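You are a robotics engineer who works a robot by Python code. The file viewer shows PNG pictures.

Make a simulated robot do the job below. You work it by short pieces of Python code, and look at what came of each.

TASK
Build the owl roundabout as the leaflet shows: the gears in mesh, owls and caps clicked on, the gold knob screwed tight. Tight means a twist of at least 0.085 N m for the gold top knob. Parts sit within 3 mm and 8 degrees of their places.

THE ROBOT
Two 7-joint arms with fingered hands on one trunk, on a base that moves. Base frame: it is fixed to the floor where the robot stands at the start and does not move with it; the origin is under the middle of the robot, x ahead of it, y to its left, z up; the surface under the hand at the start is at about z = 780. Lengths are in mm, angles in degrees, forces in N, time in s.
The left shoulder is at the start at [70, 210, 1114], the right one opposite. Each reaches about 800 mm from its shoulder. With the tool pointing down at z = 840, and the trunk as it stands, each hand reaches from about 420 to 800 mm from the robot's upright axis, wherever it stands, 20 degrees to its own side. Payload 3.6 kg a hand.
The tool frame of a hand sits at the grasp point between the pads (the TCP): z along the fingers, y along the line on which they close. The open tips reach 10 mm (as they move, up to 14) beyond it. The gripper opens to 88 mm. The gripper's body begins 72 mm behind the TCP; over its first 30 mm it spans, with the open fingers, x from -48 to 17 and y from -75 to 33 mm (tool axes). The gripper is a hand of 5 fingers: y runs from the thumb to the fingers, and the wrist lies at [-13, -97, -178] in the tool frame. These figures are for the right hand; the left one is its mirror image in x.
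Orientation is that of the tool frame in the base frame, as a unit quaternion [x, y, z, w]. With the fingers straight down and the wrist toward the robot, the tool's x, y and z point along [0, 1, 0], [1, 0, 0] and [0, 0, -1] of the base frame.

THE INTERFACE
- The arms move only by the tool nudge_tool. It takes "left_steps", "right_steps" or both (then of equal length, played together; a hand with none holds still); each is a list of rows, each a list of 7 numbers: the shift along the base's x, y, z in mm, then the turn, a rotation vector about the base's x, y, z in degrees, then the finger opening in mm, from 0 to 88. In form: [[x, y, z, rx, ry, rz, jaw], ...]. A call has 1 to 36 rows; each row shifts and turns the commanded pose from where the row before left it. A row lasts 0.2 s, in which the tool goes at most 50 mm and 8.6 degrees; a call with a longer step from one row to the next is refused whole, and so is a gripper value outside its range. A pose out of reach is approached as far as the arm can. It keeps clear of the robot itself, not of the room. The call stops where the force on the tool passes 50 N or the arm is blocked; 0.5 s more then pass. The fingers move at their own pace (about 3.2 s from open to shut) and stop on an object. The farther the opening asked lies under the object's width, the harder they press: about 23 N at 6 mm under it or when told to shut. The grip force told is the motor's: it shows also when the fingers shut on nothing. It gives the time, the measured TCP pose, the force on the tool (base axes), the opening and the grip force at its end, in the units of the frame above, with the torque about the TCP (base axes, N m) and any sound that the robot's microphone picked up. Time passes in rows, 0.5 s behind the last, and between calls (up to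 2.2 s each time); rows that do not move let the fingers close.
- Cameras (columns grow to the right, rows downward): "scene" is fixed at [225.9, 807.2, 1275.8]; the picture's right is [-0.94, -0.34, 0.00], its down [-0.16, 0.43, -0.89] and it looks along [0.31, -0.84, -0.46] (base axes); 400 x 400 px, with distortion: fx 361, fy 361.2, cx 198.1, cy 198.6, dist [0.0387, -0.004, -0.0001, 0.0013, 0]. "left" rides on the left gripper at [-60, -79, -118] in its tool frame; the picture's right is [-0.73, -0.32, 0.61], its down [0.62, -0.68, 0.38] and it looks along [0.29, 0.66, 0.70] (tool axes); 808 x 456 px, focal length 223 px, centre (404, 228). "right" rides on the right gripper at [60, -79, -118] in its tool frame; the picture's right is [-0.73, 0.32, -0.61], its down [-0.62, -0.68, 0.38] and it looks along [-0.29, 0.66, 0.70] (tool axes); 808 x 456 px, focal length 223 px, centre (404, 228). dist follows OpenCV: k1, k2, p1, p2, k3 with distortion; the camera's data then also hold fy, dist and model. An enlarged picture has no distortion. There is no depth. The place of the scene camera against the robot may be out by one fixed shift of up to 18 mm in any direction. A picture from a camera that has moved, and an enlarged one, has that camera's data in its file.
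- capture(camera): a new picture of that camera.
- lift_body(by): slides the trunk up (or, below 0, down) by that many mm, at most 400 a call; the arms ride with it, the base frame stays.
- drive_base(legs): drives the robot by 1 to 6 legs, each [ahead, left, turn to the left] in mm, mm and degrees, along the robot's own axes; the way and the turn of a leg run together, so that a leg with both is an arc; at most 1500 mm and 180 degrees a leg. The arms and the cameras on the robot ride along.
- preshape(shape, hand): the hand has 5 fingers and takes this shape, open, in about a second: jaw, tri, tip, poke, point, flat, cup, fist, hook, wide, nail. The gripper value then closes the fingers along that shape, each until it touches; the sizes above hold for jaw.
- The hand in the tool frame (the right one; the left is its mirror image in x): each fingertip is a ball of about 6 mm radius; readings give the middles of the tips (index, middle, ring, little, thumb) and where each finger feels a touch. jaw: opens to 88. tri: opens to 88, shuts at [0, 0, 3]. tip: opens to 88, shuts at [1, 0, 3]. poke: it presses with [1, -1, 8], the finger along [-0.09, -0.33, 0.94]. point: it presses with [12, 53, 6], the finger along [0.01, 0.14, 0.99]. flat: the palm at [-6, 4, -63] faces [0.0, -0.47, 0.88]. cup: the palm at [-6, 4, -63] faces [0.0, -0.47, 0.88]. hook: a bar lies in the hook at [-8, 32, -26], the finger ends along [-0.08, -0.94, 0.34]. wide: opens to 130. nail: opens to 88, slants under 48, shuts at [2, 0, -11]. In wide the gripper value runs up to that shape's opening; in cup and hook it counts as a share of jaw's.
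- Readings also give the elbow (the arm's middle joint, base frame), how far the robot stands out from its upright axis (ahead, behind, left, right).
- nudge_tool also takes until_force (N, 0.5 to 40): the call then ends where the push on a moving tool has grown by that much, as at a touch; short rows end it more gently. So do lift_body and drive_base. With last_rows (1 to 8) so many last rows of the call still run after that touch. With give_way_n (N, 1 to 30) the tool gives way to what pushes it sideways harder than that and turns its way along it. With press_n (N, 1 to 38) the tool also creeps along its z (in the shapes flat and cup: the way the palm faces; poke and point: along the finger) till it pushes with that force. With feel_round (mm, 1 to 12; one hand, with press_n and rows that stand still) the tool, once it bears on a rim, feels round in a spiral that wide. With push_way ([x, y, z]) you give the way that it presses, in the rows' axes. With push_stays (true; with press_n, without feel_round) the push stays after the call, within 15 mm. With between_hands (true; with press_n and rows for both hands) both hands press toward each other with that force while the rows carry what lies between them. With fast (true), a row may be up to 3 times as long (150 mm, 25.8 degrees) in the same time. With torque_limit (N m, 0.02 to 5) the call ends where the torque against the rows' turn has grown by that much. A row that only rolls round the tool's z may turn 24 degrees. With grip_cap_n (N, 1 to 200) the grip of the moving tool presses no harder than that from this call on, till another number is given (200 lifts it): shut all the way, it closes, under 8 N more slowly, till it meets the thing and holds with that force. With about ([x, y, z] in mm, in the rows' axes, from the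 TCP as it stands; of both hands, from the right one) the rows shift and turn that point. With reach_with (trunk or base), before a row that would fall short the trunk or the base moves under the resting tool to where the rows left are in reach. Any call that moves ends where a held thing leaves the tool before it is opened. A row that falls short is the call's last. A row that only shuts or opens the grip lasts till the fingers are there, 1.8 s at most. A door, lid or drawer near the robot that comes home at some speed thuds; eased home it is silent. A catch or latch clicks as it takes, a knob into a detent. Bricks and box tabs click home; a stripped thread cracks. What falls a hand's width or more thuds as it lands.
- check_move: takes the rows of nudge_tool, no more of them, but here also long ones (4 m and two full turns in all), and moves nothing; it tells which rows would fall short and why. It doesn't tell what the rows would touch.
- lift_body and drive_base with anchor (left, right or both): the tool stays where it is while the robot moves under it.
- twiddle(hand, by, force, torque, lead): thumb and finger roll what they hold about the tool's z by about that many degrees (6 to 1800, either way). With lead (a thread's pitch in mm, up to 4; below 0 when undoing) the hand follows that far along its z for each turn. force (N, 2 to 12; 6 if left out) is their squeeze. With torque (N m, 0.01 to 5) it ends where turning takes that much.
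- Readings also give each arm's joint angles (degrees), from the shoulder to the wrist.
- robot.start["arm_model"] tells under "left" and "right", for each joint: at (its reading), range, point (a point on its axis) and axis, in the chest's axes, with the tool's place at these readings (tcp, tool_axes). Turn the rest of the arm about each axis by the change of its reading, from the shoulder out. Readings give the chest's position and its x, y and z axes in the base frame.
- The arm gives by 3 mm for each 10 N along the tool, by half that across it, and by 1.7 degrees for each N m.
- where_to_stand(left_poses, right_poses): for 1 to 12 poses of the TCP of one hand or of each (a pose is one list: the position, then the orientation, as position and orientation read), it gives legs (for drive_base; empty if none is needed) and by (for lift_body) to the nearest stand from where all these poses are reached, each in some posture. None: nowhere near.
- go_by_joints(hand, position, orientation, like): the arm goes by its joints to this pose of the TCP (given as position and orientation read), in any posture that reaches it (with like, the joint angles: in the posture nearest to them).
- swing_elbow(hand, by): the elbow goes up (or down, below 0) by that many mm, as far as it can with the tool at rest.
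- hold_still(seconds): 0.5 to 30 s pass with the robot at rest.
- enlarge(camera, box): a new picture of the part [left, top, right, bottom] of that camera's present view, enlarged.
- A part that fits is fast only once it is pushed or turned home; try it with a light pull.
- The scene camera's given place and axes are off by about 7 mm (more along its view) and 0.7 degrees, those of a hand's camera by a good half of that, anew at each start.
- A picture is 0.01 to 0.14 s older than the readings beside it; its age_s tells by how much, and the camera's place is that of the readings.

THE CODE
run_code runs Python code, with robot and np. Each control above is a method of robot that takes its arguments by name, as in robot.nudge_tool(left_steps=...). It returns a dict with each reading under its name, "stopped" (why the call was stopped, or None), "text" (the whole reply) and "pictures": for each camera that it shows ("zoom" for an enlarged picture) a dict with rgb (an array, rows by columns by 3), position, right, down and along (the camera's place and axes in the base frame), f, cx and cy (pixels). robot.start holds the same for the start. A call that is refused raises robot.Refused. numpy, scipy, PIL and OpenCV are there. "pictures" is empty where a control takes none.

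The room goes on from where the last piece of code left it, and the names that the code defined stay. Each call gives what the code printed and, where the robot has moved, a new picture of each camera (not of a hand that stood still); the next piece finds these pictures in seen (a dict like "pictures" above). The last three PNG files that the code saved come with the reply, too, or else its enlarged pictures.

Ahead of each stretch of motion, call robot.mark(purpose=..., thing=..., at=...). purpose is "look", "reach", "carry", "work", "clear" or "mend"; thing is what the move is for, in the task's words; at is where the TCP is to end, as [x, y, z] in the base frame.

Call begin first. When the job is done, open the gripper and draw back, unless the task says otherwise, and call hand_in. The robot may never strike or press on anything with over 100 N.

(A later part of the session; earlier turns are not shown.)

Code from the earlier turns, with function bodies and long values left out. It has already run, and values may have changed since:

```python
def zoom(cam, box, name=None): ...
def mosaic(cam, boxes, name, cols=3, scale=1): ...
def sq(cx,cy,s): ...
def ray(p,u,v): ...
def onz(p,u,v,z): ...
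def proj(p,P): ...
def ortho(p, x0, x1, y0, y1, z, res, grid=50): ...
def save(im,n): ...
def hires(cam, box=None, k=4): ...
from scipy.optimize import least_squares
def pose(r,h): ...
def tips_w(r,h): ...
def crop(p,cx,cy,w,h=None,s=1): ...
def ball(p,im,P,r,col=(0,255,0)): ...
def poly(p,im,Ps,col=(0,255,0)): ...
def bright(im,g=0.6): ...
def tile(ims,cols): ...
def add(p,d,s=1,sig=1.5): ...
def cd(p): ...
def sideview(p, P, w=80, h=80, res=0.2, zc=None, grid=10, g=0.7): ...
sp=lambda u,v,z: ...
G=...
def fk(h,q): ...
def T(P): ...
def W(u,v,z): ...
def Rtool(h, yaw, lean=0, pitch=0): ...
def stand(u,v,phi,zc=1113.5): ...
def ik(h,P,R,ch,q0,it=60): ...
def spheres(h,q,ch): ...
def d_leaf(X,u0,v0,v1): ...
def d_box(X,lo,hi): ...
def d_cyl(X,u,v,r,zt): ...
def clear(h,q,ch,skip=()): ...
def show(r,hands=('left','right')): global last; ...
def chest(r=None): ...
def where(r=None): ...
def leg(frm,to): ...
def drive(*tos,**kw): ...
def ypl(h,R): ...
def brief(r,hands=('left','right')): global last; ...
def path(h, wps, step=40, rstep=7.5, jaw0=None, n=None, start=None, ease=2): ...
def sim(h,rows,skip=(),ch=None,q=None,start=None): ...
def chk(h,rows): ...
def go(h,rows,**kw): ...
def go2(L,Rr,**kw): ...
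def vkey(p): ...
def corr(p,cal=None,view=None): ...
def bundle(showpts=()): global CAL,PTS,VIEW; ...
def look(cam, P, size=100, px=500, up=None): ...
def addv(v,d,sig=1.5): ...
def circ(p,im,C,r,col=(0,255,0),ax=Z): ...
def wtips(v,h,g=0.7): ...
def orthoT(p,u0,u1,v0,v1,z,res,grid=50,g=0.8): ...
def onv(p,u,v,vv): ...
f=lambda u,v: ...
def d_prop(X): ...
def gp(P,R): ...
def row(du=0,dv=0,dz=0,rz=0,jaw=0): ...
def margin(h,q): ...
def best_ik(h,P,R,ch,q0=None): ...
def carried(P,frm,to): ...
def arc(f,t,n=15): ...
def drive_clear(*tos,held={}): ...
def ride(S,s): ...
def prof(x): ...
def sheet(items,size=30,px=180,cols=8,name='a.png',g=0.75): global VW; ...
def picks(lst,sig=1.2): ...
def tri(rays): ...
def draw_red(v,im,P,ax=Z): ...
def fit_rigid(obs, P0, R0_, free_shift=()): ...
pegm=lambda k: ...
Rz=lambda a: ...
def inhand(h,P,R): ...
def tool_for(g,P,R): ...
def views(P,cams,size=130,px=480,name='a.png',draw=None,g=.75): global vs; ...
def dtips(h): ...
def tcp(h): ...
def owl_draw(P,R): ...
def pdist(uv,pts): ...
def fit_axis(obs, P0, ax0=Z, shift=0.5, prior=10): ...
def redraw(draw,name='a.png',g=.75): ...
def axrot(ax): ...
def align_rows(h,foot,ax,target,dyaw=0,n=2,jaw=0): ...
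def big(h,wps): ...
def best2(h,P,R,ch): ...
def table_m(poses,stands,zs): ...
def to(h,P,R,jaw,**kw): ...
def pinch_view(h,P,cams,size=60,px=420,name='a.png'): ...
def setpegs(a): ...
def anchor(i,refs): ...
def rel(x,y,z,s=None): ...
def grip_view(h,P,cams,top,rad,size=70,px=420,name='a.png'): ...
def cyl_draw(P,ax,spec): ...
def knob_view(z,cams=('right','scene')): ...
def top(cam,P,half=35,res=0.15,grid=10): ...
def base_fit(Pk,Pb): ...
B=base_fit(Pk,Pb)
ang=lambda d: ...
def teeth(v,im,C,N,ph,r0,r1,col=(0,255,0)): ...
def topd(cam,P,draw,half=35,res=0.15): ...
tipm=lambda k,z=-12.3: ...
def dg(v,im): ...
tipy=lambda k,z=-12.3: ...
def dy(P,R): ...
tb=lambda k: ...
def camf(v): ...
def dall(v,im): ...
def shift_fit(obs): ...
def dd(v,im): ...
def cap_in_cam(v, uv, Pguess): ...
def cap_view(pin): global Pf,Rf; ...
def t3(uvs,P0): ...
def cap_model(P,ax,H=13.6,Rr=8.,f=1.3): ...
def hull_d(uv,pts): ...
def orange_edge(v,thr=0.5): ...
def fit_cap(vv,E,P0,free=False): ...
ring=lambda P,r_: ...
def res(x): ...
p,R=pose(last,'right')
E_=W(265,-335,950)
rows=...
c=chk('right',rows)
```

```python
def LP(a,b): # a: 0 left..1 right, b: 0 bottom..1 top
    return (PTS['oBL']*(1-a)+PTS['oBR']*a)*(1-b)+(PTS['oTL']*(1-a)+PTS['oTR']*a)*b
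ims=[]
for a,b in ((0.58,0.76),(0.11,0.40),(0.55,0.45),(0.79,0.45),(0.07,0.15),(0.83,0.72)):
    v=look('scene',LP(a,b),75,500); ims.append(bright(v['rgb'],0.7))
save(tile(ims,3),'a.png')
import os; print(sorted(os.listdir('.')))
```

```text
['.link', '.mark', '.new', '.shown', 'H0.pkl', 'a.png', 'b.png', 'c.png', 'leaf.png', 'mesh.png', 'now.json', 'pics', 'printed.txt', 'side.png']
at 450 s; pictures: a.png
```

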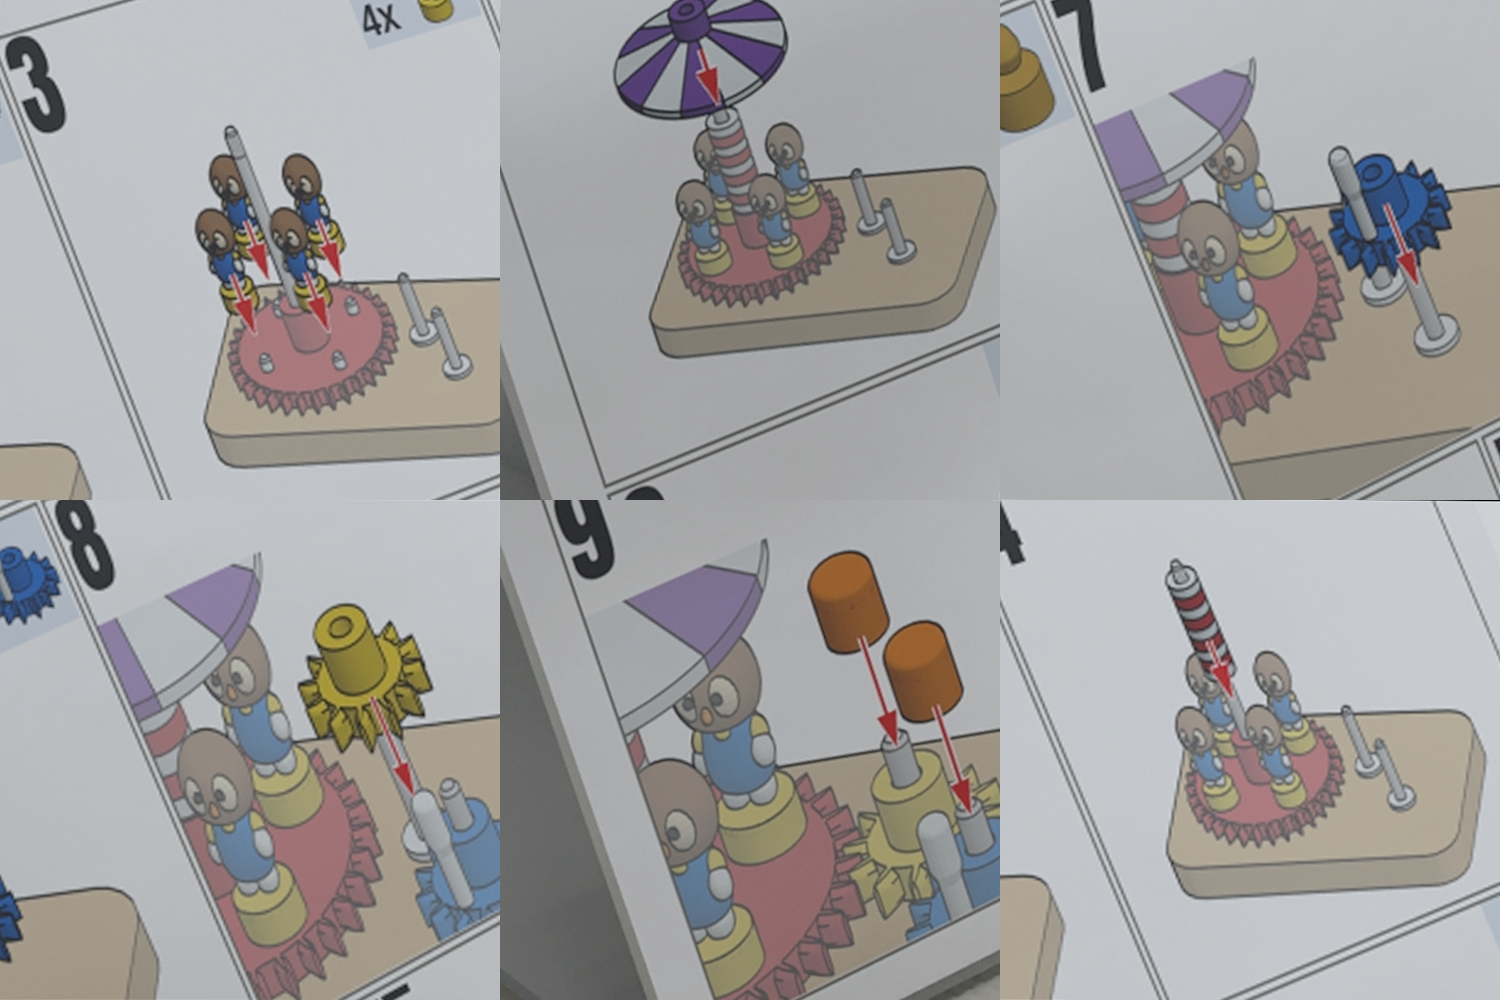

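```python
v=look('scene',W(324,-166,860),170,700)
hs=[(233,428),(414,449),(464,381),(290,362)]
zz=least_squares(lambda z:[np.linalg.norm((onz(v,*uv,z[0])-B['m'])[:2])-32 for uv in hs],[848.]).x[0]; print('head z',zz)
for i,uv in enumerate(hs):
    G[f'h{i}']=onz(v,*uv,zz); d=T(G[f'h{i}']-B['m']); print(i,d.round(1),np.hypot(*d[:2]).round(1),np.degrees(np.arctan2(d[1],d[0])).round(1))
sheet([('scene',f'h{i}') for i in range(4)],size=36,px=360,cols=4,g=0.55)
```

```text
head z 845.5945643297082
0 [ 21.2  23.3 845.6] 31.5 47.7
1 [-24.1  21.  845.6] 31.9 139.0
2 [-21.7 -24.  845.6] 32.4 -132.2
3 [ 23.1 -21.4 845.6] 31.5 -42.8
at 450 s; pictures: a.png
```

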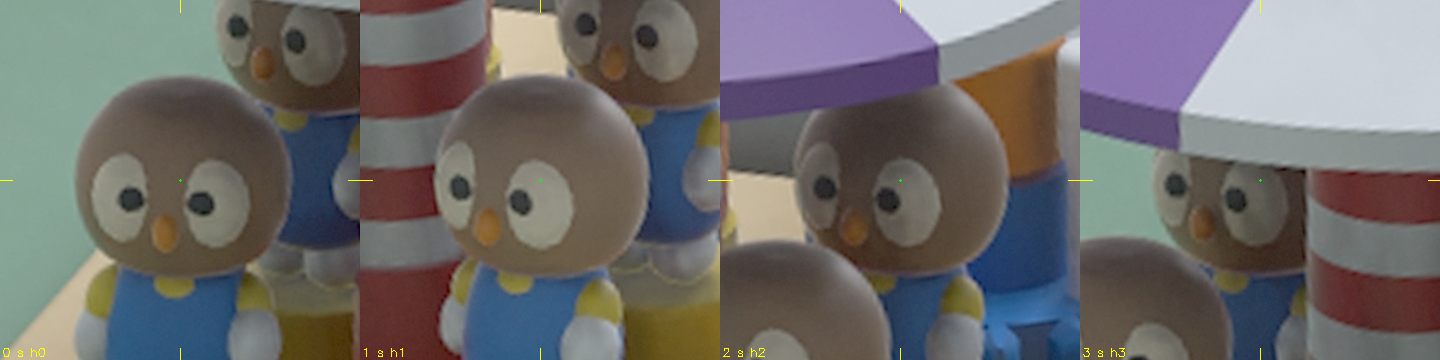

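Request:
hand_in()

```text
Handed in.
```

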